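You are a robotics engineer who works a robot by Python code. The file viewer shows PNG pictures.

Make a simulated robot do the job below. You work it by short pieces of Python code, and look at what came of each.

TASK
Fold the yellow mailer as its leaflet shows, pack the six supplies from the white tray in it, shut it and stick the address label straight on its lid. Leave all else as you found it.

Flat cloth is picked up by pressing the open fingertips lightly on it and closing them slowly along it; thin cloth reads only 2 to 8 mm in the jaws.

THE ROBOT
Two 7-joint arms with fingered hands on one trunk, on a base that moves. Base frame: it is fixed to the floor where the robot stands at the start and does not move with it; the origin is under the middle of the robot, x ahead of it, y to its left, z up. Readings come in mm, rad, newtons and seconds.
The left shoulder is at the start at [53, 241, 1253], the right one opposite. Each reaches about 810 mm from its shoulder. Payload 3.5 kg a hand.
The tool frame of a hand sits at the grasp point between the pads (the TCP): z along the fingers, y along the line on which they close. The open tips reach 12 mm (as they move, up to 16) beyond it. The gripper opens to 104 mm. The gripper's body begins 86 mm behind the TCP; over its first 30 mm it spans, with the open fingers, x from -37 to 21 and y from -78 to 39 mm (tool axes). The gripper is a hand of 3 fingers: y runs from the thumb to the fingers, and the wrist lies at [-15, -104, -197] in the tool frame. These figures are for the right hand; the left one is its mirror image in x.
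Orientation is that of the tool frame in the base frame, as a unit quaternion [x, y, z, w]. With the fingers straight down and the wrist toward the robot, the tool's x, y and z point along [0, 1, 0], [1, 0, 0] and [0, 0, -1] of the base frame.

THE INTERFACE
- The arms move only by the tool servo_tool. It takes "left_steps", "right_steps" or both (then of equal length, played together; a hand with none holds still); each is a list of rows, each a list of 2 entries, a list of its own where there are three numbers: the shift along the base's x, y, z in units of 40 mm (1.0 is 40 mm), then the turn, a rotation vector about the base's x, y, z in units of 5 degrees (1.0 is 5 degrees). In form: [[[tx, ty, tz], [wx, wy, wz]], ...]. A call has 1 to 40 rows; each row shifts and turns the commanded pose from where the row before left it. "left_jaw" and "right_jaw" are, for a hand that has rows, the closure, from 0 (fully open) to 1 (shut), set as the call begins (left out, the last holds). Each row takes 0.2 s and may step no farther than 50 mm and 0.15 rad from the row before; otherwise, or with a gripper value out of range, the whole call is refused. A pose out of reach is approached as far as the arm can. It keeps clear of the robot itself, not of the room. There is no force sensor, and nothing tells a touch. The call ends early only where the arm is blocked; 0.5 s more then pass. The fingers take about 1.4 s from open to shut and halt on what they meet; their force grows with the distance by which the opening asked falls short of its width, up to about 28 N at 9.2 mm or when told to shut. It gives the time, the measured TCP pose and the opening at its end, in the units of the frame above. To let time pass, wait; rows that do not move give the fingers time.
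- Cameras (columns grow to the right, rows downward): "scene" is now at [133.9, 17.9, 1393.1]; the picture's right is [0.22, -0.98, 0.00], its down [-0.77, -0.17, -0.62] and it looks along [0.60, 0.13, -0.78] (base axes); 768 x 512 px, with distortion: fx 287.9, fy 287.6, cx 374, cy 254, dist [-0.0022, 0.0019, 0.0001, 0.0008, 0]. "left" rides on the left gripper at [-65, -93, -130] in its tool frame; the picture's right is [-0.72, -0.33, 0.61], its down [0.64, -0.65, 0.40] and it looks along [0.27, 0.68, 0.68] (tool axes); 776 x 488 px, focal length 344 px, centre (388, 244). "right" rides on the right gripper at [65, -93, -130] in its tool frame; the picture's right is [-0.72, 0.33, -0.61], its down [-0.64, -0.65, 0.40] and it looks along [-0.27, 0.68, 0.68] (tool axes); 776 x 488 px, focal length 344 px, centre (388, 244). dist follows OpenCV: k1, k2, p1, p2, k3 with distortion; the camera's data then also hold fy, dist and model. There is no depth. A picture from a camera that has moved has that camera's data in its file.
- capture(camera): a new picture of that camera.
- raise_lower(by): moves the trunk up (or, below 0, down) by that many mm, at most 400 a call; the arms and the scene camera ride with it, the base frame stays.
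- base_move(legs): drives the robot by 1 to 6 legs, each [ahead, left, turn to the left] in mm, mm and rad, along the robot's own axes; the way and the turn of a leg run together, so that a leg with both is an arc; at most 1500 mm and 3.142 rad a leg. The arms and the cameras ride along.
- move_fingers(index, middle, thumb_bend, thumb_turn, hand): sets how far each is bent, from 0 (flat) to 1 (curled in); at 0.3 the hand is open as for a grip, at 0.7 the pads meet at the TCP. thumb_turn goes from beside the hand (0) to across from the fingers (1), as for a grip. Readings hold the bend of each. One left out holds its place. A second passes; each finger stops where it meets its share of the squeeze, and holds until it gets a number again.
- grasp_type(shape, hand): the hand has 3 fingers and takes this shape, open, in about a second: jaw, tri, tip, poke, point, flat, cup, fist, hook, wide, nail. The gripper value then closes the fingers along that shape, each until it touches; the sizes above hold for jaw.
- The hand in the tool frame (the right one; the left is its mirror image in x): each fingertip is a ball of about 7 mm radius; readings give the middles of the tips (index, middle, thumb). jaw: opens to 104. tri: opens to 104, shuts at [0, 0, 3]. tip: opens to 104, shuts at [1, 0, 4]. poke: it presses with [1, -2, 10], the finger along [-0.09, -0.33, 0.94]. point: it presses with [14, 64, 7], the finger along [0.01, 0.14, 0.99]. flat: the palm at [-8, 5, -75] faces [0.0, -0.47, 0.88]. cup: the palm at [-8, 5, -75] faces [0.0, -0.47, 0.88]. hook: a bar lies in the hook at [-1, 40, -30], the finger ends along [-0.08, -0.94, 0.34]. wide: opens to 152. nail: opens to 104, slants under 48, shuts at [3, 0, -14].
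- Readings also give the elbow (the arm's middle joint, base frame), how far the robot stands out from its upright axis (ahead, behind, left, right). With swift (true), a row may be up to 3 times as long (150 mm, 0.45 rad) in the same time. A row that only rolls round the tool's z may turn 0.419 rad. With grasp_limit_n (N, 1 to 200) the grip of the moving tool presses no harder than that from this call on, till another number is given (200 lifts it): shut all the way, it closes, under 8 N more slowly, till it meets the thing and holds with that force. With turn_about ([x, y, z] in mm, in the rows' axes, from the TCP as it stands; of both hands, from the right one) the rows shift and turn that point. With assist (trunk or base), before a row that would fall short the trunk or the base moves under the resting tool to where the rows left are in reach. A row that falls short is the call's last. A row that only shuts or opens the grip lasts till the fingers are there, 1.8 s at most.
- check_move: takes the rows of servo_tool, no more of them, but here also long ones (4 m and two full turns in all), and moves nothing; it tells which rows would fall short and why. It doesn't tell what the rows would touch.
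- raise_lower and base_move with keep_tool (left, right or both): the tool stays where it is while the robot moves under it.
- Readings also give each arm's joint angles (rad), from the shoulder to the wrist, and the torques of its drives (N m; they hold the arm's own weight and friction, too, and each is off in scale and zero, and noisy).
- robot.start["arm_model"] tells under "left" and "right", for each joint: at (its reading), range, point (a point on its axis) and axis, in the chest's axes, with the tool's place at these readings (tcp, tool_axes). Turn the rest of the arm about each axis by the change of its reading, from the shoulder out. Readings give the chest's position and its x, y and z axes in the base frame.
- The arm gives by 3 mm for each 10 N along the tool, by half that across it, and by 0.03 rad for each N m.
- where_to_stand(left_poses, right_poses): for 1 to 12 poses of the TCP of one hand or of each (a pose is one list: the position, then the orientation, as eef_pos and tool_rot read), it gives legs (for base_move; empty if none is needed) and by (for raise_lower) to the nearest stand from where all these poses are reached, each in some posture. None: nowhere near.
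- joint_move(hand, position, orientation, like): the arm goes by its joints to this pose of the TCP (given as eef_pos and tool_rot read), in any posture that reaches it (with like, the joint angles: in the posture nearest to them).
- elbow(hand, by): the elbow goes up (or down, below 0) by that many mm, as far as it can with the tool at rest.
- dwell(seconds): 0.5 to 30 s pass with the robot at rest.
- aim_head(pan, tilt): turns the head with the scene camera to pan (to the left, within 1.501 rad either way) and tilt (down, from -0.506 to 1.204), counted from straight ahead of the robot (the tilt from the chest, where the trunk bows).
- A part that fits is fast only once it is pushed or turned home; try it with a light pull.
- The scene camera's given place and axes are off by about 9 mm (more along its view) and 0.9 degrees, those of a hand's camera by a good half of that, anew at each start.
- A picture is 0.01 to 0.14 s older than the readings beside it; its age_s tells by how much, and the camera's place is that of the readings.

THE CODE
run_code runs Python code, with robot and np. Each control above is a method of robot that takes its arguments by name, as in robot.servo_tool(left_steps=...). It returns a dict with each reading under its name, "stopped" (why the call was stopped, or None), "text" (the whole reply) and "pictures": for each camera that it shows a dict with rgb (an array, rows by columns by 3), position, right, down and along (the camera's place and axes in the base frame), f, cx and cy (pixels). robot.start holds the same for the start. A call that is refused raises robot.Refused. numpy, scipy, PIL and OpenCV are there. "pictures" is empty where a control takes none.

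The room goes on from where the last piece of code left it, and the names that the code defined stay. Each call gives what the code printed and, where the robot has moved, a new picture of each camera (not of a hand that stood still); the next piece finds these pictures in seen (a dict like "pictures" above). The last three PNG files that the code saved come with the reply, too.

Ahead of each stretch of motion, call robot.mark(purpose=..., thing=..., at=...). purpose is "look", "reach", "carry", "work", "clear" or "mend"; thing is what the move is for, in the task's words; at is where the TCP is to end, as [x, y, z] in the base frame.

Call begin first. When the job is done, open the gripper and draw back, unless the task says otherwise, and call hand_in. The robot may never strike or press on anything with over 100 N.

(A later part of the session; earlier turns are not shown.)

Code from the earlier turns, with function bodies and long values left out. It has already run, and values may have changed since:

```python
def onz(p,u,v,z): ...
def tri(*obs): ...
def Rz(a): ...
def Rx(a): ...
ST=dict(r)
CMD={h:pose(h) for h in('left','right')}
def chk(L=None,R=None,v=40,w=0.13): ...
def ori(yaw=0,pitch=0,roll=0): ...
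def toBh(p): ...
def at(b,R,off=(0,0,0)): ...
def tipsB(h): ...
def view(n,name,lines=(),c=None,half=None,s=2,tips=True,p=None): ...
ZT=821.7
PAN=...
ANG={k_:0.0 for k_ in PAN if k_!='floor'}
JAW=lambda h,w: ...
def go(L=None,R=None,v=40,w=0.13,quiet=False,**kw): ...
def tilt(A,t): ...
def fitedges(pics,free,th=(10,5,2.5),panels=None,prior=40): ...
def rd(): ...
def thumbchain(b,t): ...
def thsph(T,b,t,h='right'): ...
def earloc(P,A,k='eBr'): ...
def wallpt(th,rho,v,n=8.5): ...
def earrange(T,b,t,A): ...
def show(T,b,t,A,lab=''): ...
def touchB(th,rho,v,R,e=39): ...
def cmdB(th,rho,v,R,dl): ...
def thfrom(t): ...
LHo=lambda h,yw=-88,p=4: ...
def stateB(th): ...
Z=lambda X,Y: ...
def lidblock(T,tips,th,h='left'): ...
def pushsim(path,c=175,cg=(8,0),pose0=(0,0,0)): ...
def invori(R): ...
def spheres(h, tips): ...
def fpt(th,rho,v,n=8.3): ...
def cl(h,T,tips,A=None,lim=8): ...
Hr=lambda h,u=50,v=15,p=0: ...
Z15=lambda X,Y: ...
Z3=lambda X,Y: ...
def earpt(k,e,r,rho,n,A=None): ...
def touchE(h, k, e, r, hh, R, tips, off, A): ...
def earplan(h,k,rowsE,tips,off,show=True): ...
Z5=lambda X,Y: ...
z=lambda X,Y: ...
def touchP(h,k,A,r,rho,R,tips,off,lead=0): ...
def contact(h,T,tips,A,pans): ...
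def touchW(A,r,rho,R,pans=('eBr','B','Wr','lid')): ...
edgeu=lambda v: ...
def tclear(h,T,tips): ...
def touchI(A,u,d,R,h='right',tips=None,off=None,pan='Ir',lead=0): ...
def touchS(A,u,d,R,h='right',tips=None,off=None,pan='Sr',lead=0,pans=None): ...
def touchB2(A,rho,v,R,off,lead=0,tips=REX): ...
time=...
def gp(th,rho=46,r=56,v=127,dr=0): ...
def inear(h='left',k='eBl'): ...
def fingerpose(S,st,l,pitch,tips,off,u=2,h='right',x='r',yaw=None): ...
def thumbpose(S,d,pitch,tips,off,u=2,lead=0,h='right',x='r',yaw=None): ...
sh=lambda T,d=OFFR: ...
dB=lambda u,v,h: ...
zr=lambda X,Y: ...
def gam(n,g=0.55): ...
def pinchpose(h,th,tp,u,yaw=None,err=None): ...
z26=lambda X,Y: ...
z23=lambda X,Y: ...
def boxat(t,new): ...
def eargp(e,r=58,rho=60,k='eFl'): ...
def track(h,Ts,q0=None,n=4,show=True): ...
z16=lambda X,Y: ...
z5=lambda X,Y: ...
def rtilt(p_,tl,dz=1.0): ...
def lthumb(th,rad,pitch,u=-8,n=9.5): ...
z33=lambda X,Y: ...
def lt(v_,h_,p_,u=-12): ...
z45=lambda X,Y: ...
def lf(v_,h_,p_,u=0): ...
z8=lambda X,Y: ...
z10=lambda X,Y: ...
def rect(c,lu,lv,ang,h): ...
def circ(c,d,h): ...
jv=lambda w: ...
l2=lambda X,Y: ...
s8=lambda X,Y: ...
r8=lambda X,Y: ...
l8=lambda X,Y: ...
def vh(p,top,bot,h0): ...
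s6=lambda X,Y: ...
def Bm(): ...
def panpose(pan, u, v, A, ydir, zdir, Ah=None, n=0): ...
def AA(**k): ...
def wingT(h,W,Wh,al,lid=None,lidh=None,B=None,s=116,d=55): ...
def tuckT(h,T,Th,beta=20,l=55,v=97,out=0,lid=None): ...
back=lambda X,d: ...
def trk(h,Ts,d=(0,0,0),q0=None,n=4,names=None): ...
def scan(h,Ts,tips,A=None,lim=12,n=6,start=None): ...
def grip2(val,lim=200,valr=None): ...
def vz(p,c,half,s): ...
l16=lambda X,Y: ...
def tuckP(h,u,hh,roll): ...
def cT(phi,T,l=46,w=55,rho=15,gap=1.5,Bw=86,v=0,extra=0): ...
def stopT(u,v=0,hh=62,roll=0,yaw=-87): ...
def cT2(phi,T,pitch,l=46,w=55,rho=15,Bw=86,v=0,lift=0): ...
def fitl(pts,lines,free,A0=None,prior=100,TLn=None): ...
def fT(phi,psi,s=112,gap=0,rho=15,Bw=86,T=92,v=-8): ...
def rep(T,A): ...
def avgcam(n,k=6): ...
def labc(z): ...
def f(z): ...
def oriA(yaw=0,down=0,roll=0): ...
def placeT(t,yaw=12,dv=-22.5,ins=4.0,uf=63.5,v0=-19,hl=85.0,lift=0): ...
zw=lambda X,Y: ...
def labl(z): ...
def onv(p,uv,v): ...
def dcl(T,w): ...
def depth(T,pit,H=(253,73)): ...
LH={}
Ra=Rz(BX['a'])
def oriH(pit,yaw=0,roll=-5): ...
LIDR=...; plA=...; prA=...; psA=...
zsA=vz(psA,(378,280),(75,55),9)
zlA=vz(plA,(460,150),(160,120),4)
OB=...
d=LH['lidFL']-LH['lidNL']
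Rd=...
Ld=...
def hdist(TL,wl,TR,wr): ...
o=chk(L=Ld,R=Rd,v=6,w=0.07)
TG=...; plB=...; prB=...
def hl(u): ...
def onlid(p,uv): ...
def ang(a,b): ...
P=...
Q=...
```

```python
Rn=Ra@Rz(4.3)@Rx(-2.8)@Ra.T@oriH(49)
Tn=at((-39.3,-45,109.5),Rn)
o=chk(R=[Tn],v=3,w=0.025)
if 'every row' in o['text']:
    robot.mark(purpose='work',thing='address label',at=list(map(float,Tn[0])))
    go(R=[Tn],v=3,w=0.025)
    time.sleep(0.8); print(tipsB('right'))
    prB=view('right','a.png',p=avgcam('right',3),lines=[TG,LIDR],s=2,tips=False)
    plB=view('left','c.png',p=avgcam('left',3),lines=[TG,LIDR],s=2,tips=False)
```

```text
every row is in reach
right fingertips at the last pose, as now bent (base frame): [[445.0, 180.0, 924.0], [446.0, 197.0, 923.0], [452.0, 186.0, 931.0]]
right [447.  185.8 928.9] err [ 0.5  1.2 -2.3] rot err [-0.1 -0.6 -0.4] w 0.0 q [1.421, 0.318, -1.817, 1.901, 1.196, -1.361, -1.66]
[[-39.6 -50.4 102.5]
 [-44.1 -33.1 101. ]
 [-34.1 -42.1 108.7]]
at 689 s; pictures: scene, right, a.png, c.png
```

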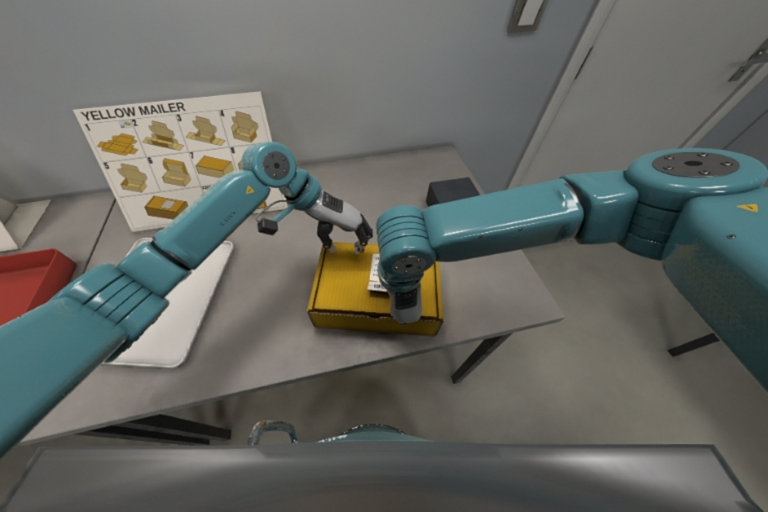

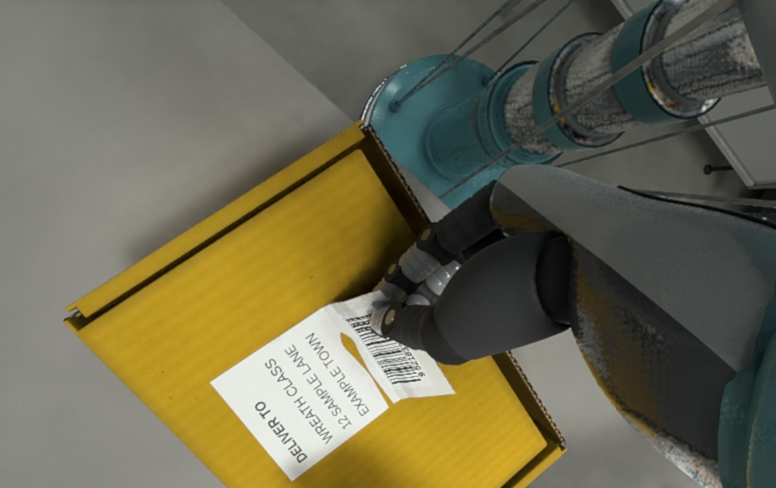

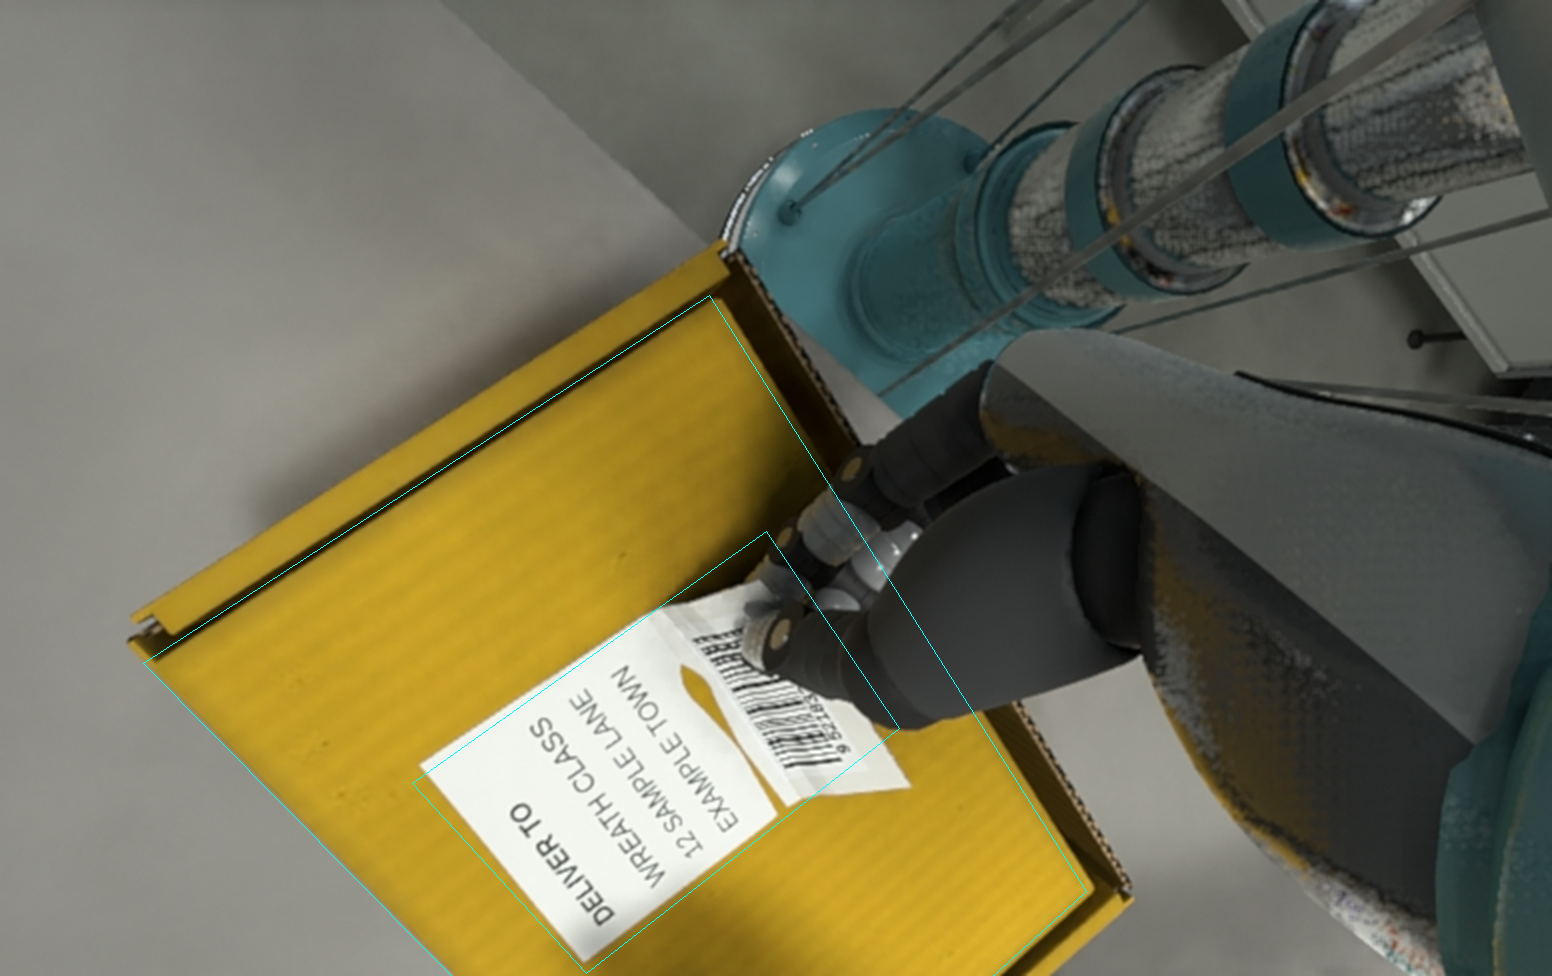

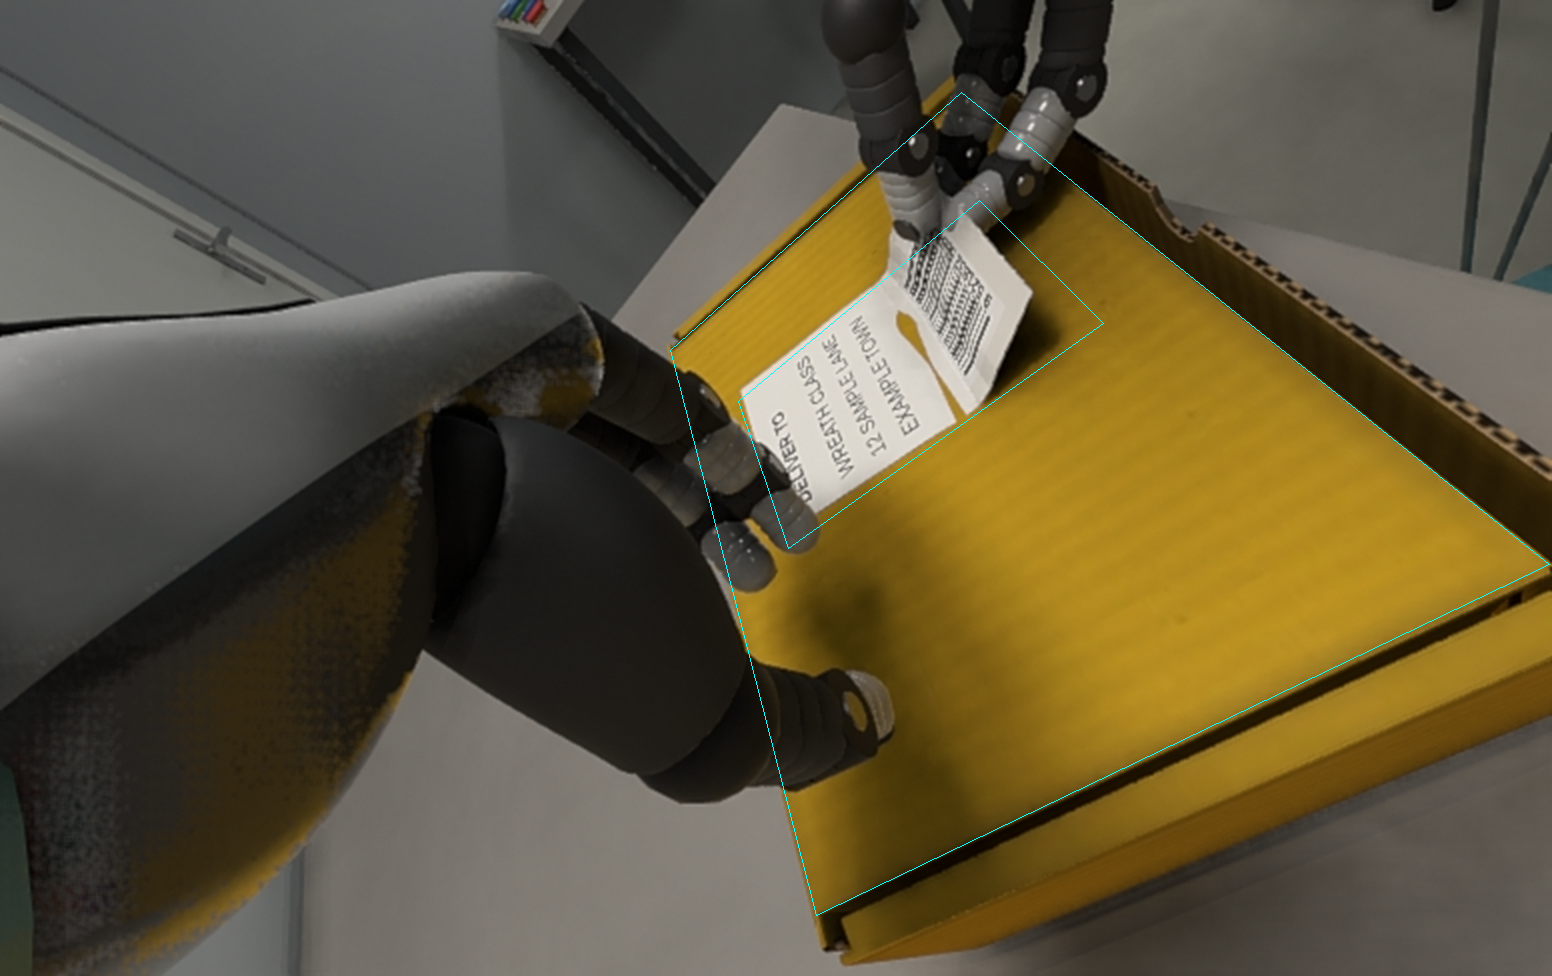

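```python
P={k:onlid(prB,zw(*v)) for k,v in dict(FR=(419,765),FL=(586,963),kR=(645,615),kL=(777,816),lNR=(718,297),lFR=(154,662),lNL=(1092,890),b1=(127,641),b2=(452,974)).items()}
print({k:v.round(1).tolist() for k,v in P.items()})
print('label far',ang(P['FR'],P['FL']),'right',ang(P['kR'],P['FR']),'left',ang(P['kL'],P['FL']),'| lid right',ang(P['lNR'],P['lFR']),'front',ang(P['lNR'],P['lNL']),'back',ang(P['b1'],P['b2']))
Q={k:onlid(plB,zw(*v)) for k,v in dict(FR=(740,391),kR=(885,277),L1=(819,512),kL=(955,427)).items()}
print({k:v.round(1).tolist() for k,v in Q.items()})
print('right',ang(Q['kR'],Q['FR']),'left',ang(Q['kL'],Q['L1']))
print(toBh(tri((prB,*zw(419,765)),(plB,*zw(740,391)))[0]),toBh(tri((prB,*zw(777,816)),(plB,*zw(955,427)))[0]),toBh(tri((prB,*zw(684,664)),(plB,*zw(898,311)))[0]))
print(ST['left_torques'] if 'left_torques' in ST else [k for k in ST])
```

```text
{'FR': [57.1, -61.6, 83.4], 'FL': [59.5, 15.3, 83.4], 'kR': [-12.1, -58.9, 82.2], 'kL': [-7.8, 16.8, 82.3], 'lNR': [-78.3, -120.2, 81.1], 'lFR': [85.1, -119.9, 83.9], 'lNL': [-78.6, 118.7, 81.1], 'b1': [86.0, -127.2, 83.9], 'b2': [86.4, -7.9, 83.9]}
label far -1.7 right -2.2 left -1.3 | lid right 0.1 front 0.1 back -0.2
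{'FR': [59.0, -62.9, 83.4], 'kR': [-12.8, -60.7, 82.2], 'L1': [46.4, 13.4, 83.2], 'kL': [-4.9, 16.9, 82.3]}
right -1.7 left -4.0
[ 57.81 -61.68  84.  ] [-6.31 17.02 82.1 ] [-11.27 -40.5   82.6 ]
['stopped', 'text', 'time_s', 'left_eef_pos', 'left_tool_rot', 'left_width', 'left_shape', 'left_bend', 'left_fingertips', 'left_joint angles', 'left_joint torques', 'left_elbow', 'right_eef_pos', 'right_tool_rot', 'right_width', 'right_shape', 'right_bend', 'right_fingertips', 'right_joint angles', 'right_joint torques', 'right_elbow', 'trunk travel left (down, up)', 'robot x, y, heading', 'stands out', 'chest position', 'chest axes', 'head pan, tilt', 'pictures', "left joints allow a turn about the tool's z of", "right joints allow a turn about the tool's z of", 'left hand out of reach, approached as far as the arm can', 'right hand out of reach, approached as far as the arm can', 'stopped in row 6 (right hand)']
at 689 s; pictures: none, as the robot has not moved
```

```python
print({k:PAN[k] for k in ('lid','tuck','Wl','B') if k in PAN})
Tn2=at((-39.3,-45,109.8),Ra@Rz(1.9)@Ra.T@Rn)
Lh=[at((39,20,118),ori(-87,0,0)),at((38,-21,103),ori(-88,0,0))]
o=chk(L=Lh,R=[Tn2],v=18)
if 'every row' in o['text']:
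    robot.mark(purpose='reach',thing='address label',at=list(map(float,Lh[-1][0])))
    go(L=Lh,R=[Tn2],v=[18,12])
    time.sleep(0.8); print(tipsB('right'),tipsB('left'))
    prB=view('right','a.png',p=avgcam('right',3),lines=[TG,LIDR],s=2,tips=False)
    plB=view('left','c.png',p=avgcam('left',3),lines=[TG,LIDR],s=2,tips=False)
```

```text
{'lid': [(168, -120), (332, -120), (332, 120), (168, 120)], 'tuck': [(332, -115), (390, -115), (403, -109), (409, -96), (409, 96), (403, 109), (390, 115), (332, 115)], 'Wl': [(169.5, 120), (172, 135), (181, 151), (196, 167), (216, 181), (240, 193.5), (300, 193.5), (326, 120)], 'B': [(85, -128), (168, -128), (168, 128), (85, 128)]}
every row is in reach
left fingertips at the last pose, as now bent (base frame): [[514.0, 157.0, 922.0], [530.0, 151.0, 921.0], [537.0, 202.0, 922.0]]
right fingertips at the last pose, as now bent (base frame): [[445.0, 180.0, 924.0], [446.0, 197.0, 924.0], [452.0, 186.0, 932.0]]
left [529.7 176.  925.3] err [ 2.6 -1.4  0.6] rot err [ 0.3 -0.3  0. ] w 36.8 q [0.911, 0.119, -0.904, 1.236, -1.967, 1.295, 2.279]
right [447.3 185.7 930.5] err [ 0.8  1.1 -1. ] rot err [-0.3 -0.5 -0.5] w 0.0 q [1.424, 0.323, -1.822, 1.908, 1.196, -1.358, -1.693]
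[[-39.1 -50.4 104.1]
 [-44.1 -33.3 102.5]
 [-33.6 -43.4 110.4]] [[ 35.8 -46.3 100.3]
 [ 53.3 -45.5  99.7]
 [ 40.4   4.7 100.3]]
at 691 s; pictures: scene, left, a.png, c.png
```

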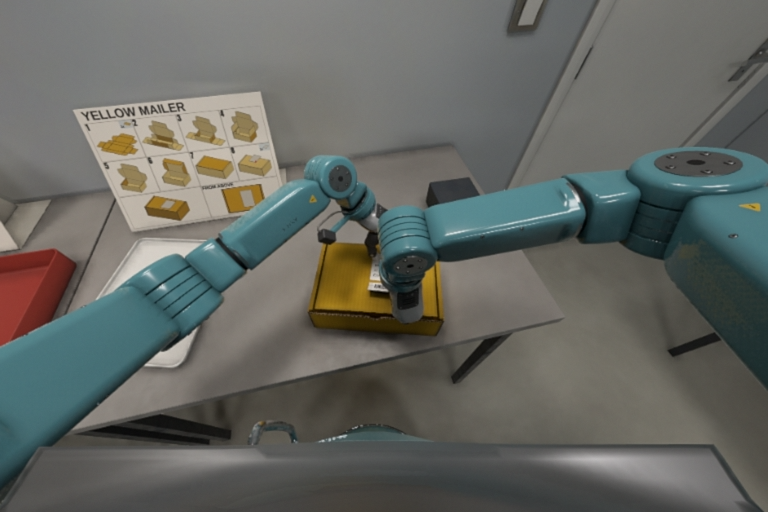

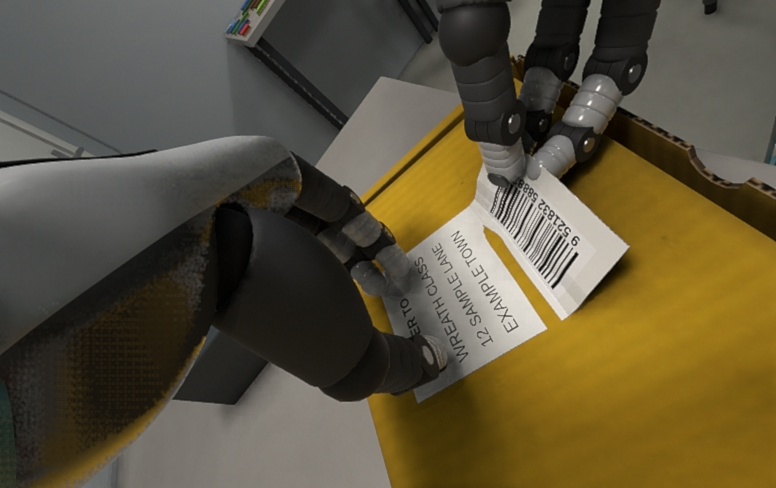

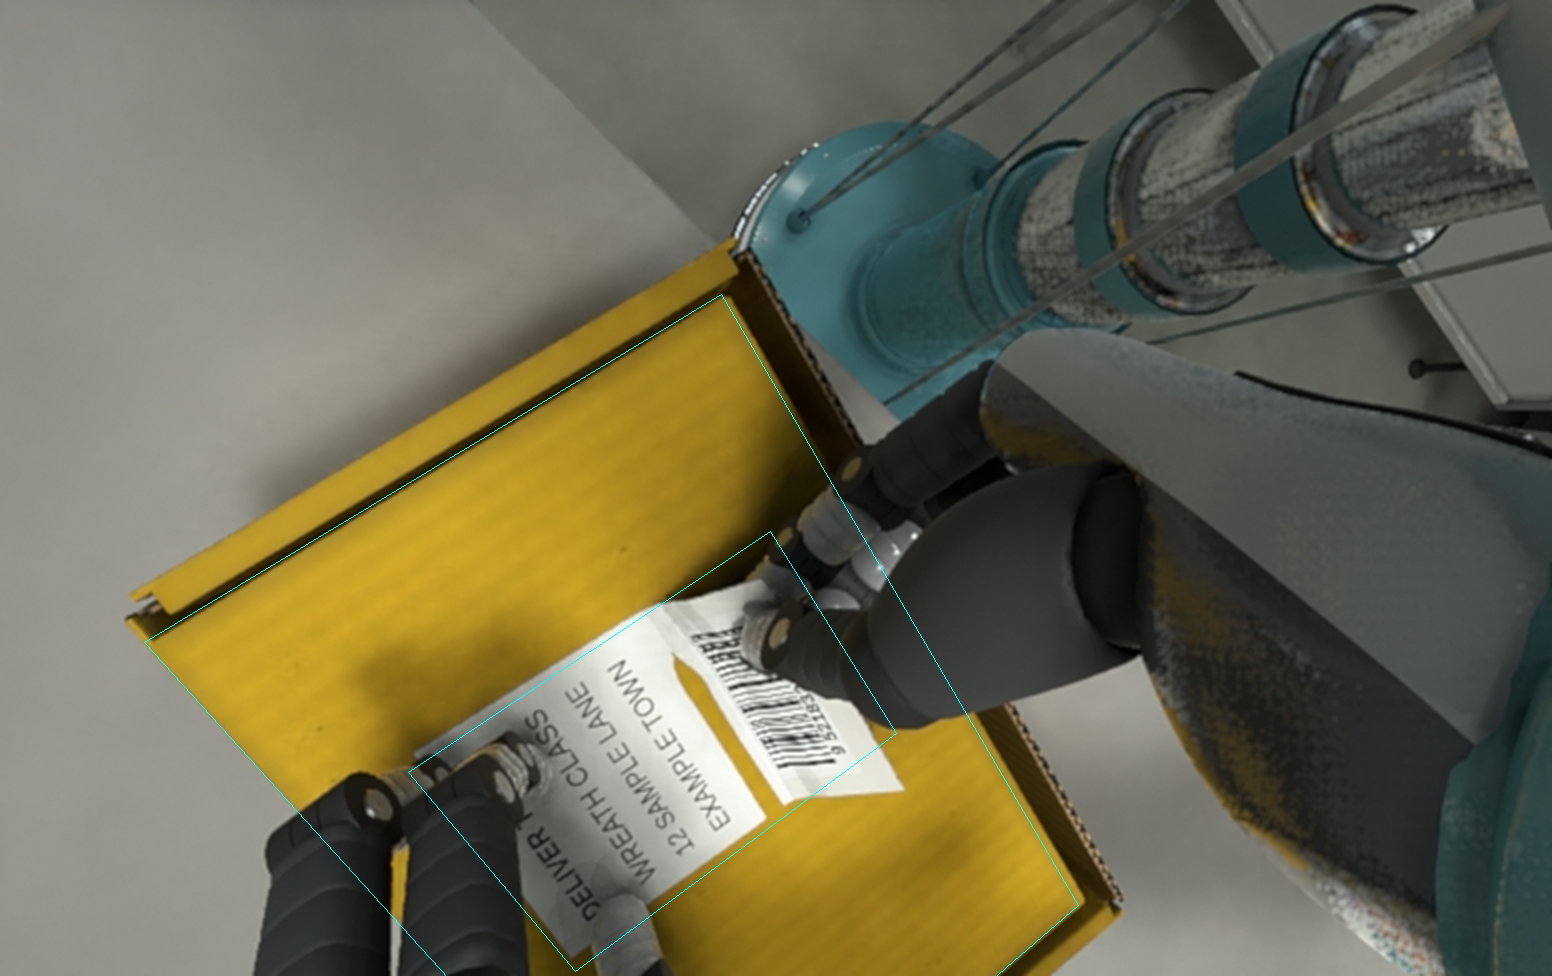

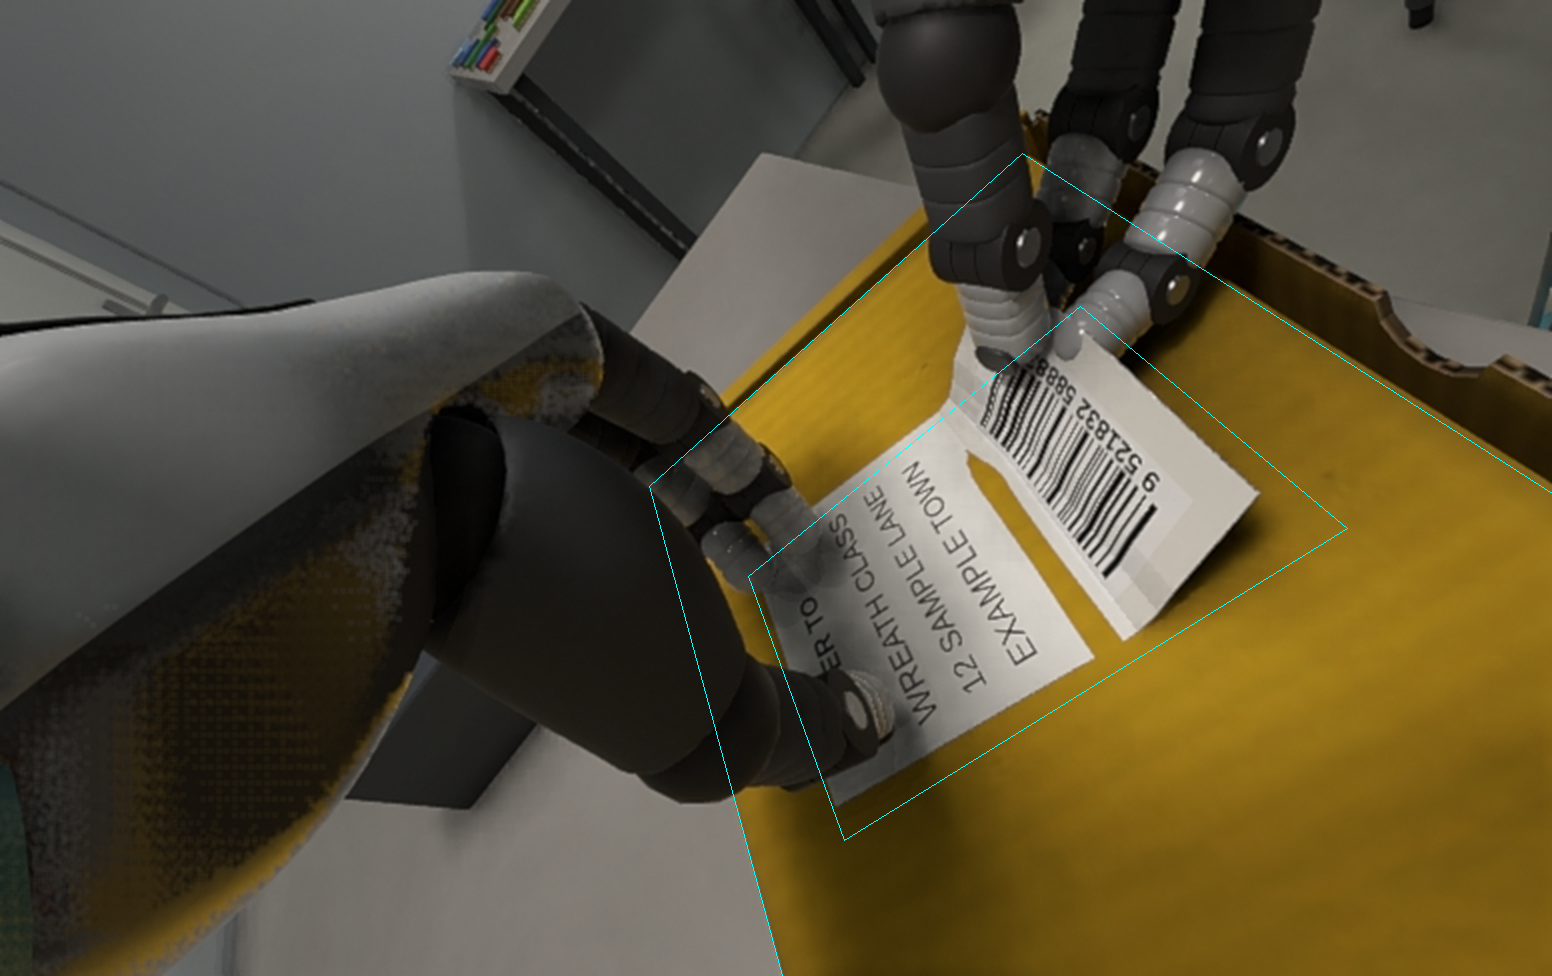

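```python
P={k:onlid(prB,zw(*v)) for k,v in dict(FR=(414,752),FL=(570,958),kR=(648,606),kL=(767,819),lNR=(730,296),lFR=(154,643),lNL=(1083,908),b1=(125,620)).items()}
print({k:v.round(1).tolist() for k,v in P.items()})
print('label far',ang(P['FR'],P['FL']),'right',ang(P['kR'],P['FR']),'left',ang(P['kL'],P['FL']),'| lid right',ang(P['lNR'],P['lFR']),'front',ang(P['lNR'],P['lNL']))
Q={k:onlid(plB,zw(*v)) for k,v in dict(R1=(816,510),kR=(940,414),FL=(836,805),kL=(1094,657),F1=(762,592),f1=(1240,290),f2=(1550,487),b1=(742,815),b2=(783,974)).items()}
print({k:v.round(1).tolist() for k,v in Q.items()})
print('right',ang(Q['kR'],Q['R1']),'left',ang(Q['kL'],Q['FL']),'far',ang(Q['F1'],Q['FL']),'lid front',ang(Q['f1'],Q['f2']))
print(toBh(tri((prB,*zw(570,958)),(plB,*zw(836,805)))[0]),toBh(tri((prB,*zw(767,819)),(plB,*zw(1094,657)))[0]),toBh(tri((prB,*zw(904,792)),(plB,*zw(1261,492)))[0]))
```

```text
{'FR': [57.1, -62.3, 83.4], 'FL': [60.1, 13.8, 83.4], 'kR': [-13.2, -60.0, 82.2], 'kL': [-6.5, 16.1, 82.3], 'lNR': [-78.4, -120.4, 81.1], 'lFR': [85.4, -119.7, 83.9], 'lNL': [-77.4, 119.7, 81.1], 'b1': [86.7, -127.6, 83.9]}
label far -2.3 right -1.9 left -2.0 | lid right 0.2 front -0.2
{'R1': [33.0, -61.8, 83.0], 'kR': [-10.8, -61.0, 82.2], 'FL': [60.2, 11.2, 83.4], 'kL': [-5.8, 13.7, 82.3], 'F1': [58.8, -50.3, 83.4], 'f1': [-77.0, -35.3, 81.1], 'f2': [-77.1, 28.4, 81.1], 'b1': [85.9, 1.1, 83.9], 'b2': [86.6, 35.2, 83.9]}
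right -1.1 left -2.2 far -1.4 lid front 0.1
[58.88 12.09 85.9 ] [-6.45 14.48 84.7 ] [-43.76  15.76 109.9 ]
at 691 s; pictures: none, as the robot has not moved
```

```python
Lq=[at((34.5,-22,96),ori(-88,0,0)),at((34.5,-22,90.5),ori(-88,0,0))]
tq0=np.array(ST['left_joint torques'])
robot.mark(purpose='work',thing='address label',at=list(map(float,Lq[-1][0])))
go(L=Lq+[Lq[-1]],v=[4,2,2])
time.sleep(0.8); print(tipsB('left'),(np.array(ST['left_joint torques'])-tq0).round(2))
prC=view('right','a.png',p=avgcam('right',3),lines=[TG,LIDR],s=2,tips=False)
plC=view('left','c.png',p=avgcam('left',3),lines=[TG,LIDR],s=2,tips=False)
```

```text
left [525.9 176.8 916.7] err [ 2.4 -1.   4.5] rot err [-0.2 -0.3  0. ] w 35.8 q [0.892, 0.126, -0.908, 1.243, -1.972, 1.276, 2.271]
[[ 31.8 -46.1  91.4]
 [ 49.2 -45.6  91. ]
 [ 36.6   3.9  91.5]] [-6.37  1.69 -1.4  -1.18 -0.8   1.23 -0.11]
at 692 s; pictures: scene, left, a.png, c.png
```

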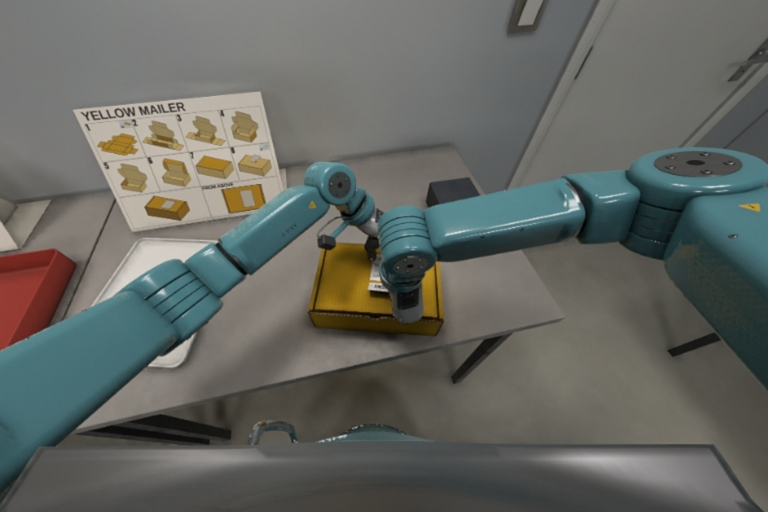

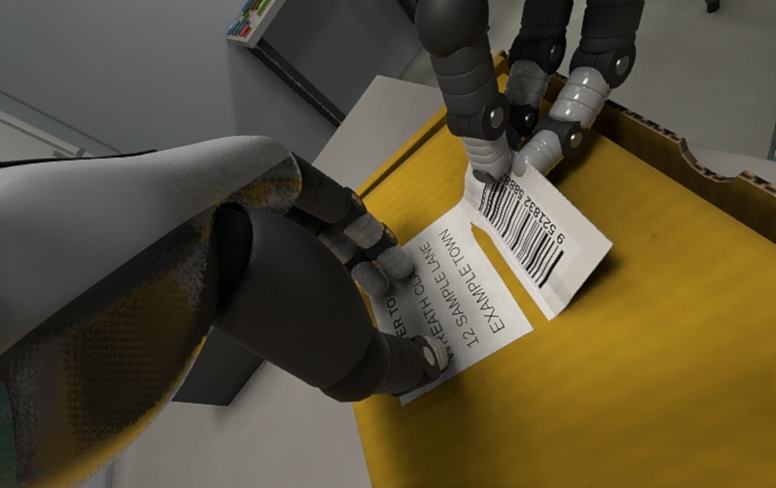

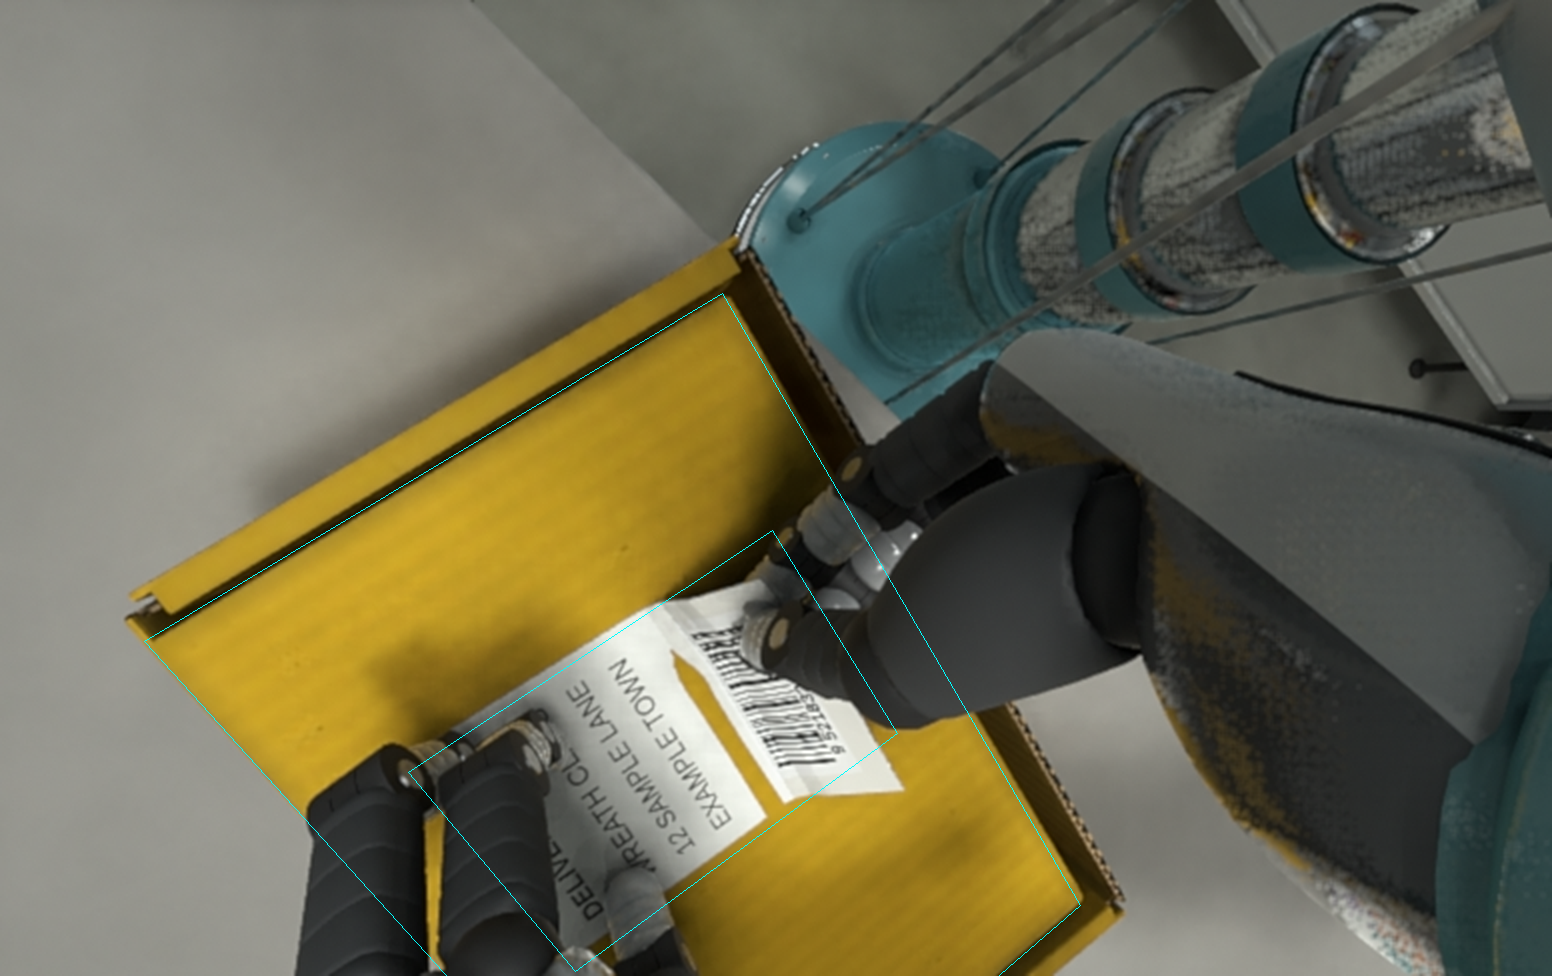

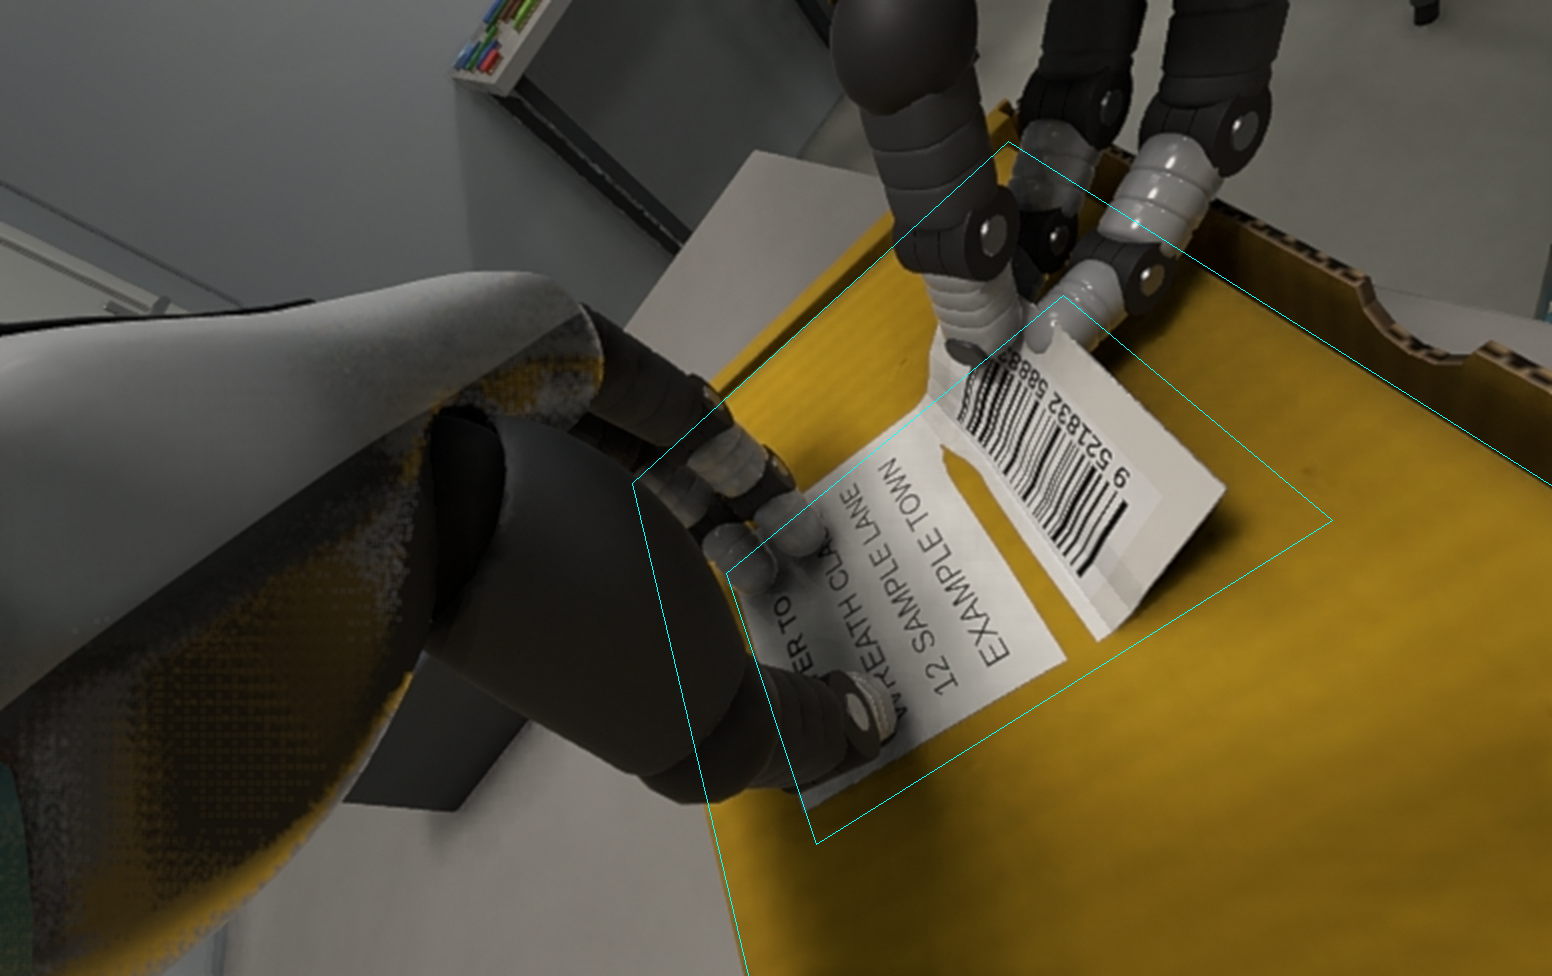

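```python
Rr=CMD['right'][1]
Rw=[at((-39.5,-45,111),Rr),at((-50,-45,111.5),Rr),at((-62,-45,113),Rr),at((-85,-50,130),Rr)]
for T in Rw: print(cl('right',T,JAW('right',14),dict(ANG,lid=95.3),lim=12))
o=chk(R=Rw,v=6)
if 'every row' in o['text']:
    robot.mark(purpose='clear',thing='address label',at=list(map(float,Rw[-1][0])))
    go(R=Rw,v=[0.7,5,6,10],right_jaw=jv(14),grasp_limit_n=200)
    time.sleep(0.8); print(tipsB('right'))
    prC=view('right','a.png',p=avgcam('right',3),s=2,tips=False)
    plC=view('left','c.png',p=avgcam('left',3),s=2,tips=False)
```

```text
{'F': ('mid2', 11.4), 'lid': ('mid2', 8.8), 'tuck': ('mid2', 9.9)}
{'F': ('mid2', 8.1), 'lid': ('mid3', 10.0), 'tuck': ('mid2', 10.1)}
{'F': ('mid2', 7.4)}
{}
every row is in reach
right fingertips at the last pose, as now bent (base frame): [[401.0, 193.0, 945.0], [402.0, 210.0, 944.0], [408.0, 197.0, 952.0]]
right [403.4 198.7 950.6] err [ 1.1  1.3 -1.1] rot err [-0.3 -0.5 -0.5] w 15.4 q [1.452, 0.326, -1.829, 2.089, 1.189, -1.412, -1.529]
[[-90.3 -56.9 117. ]
 [-95.4 -39.9 116.1]
 [-72.2 -44.3 136.9]]
at 697 s; pictures: scene, right, a.png, c.png
```

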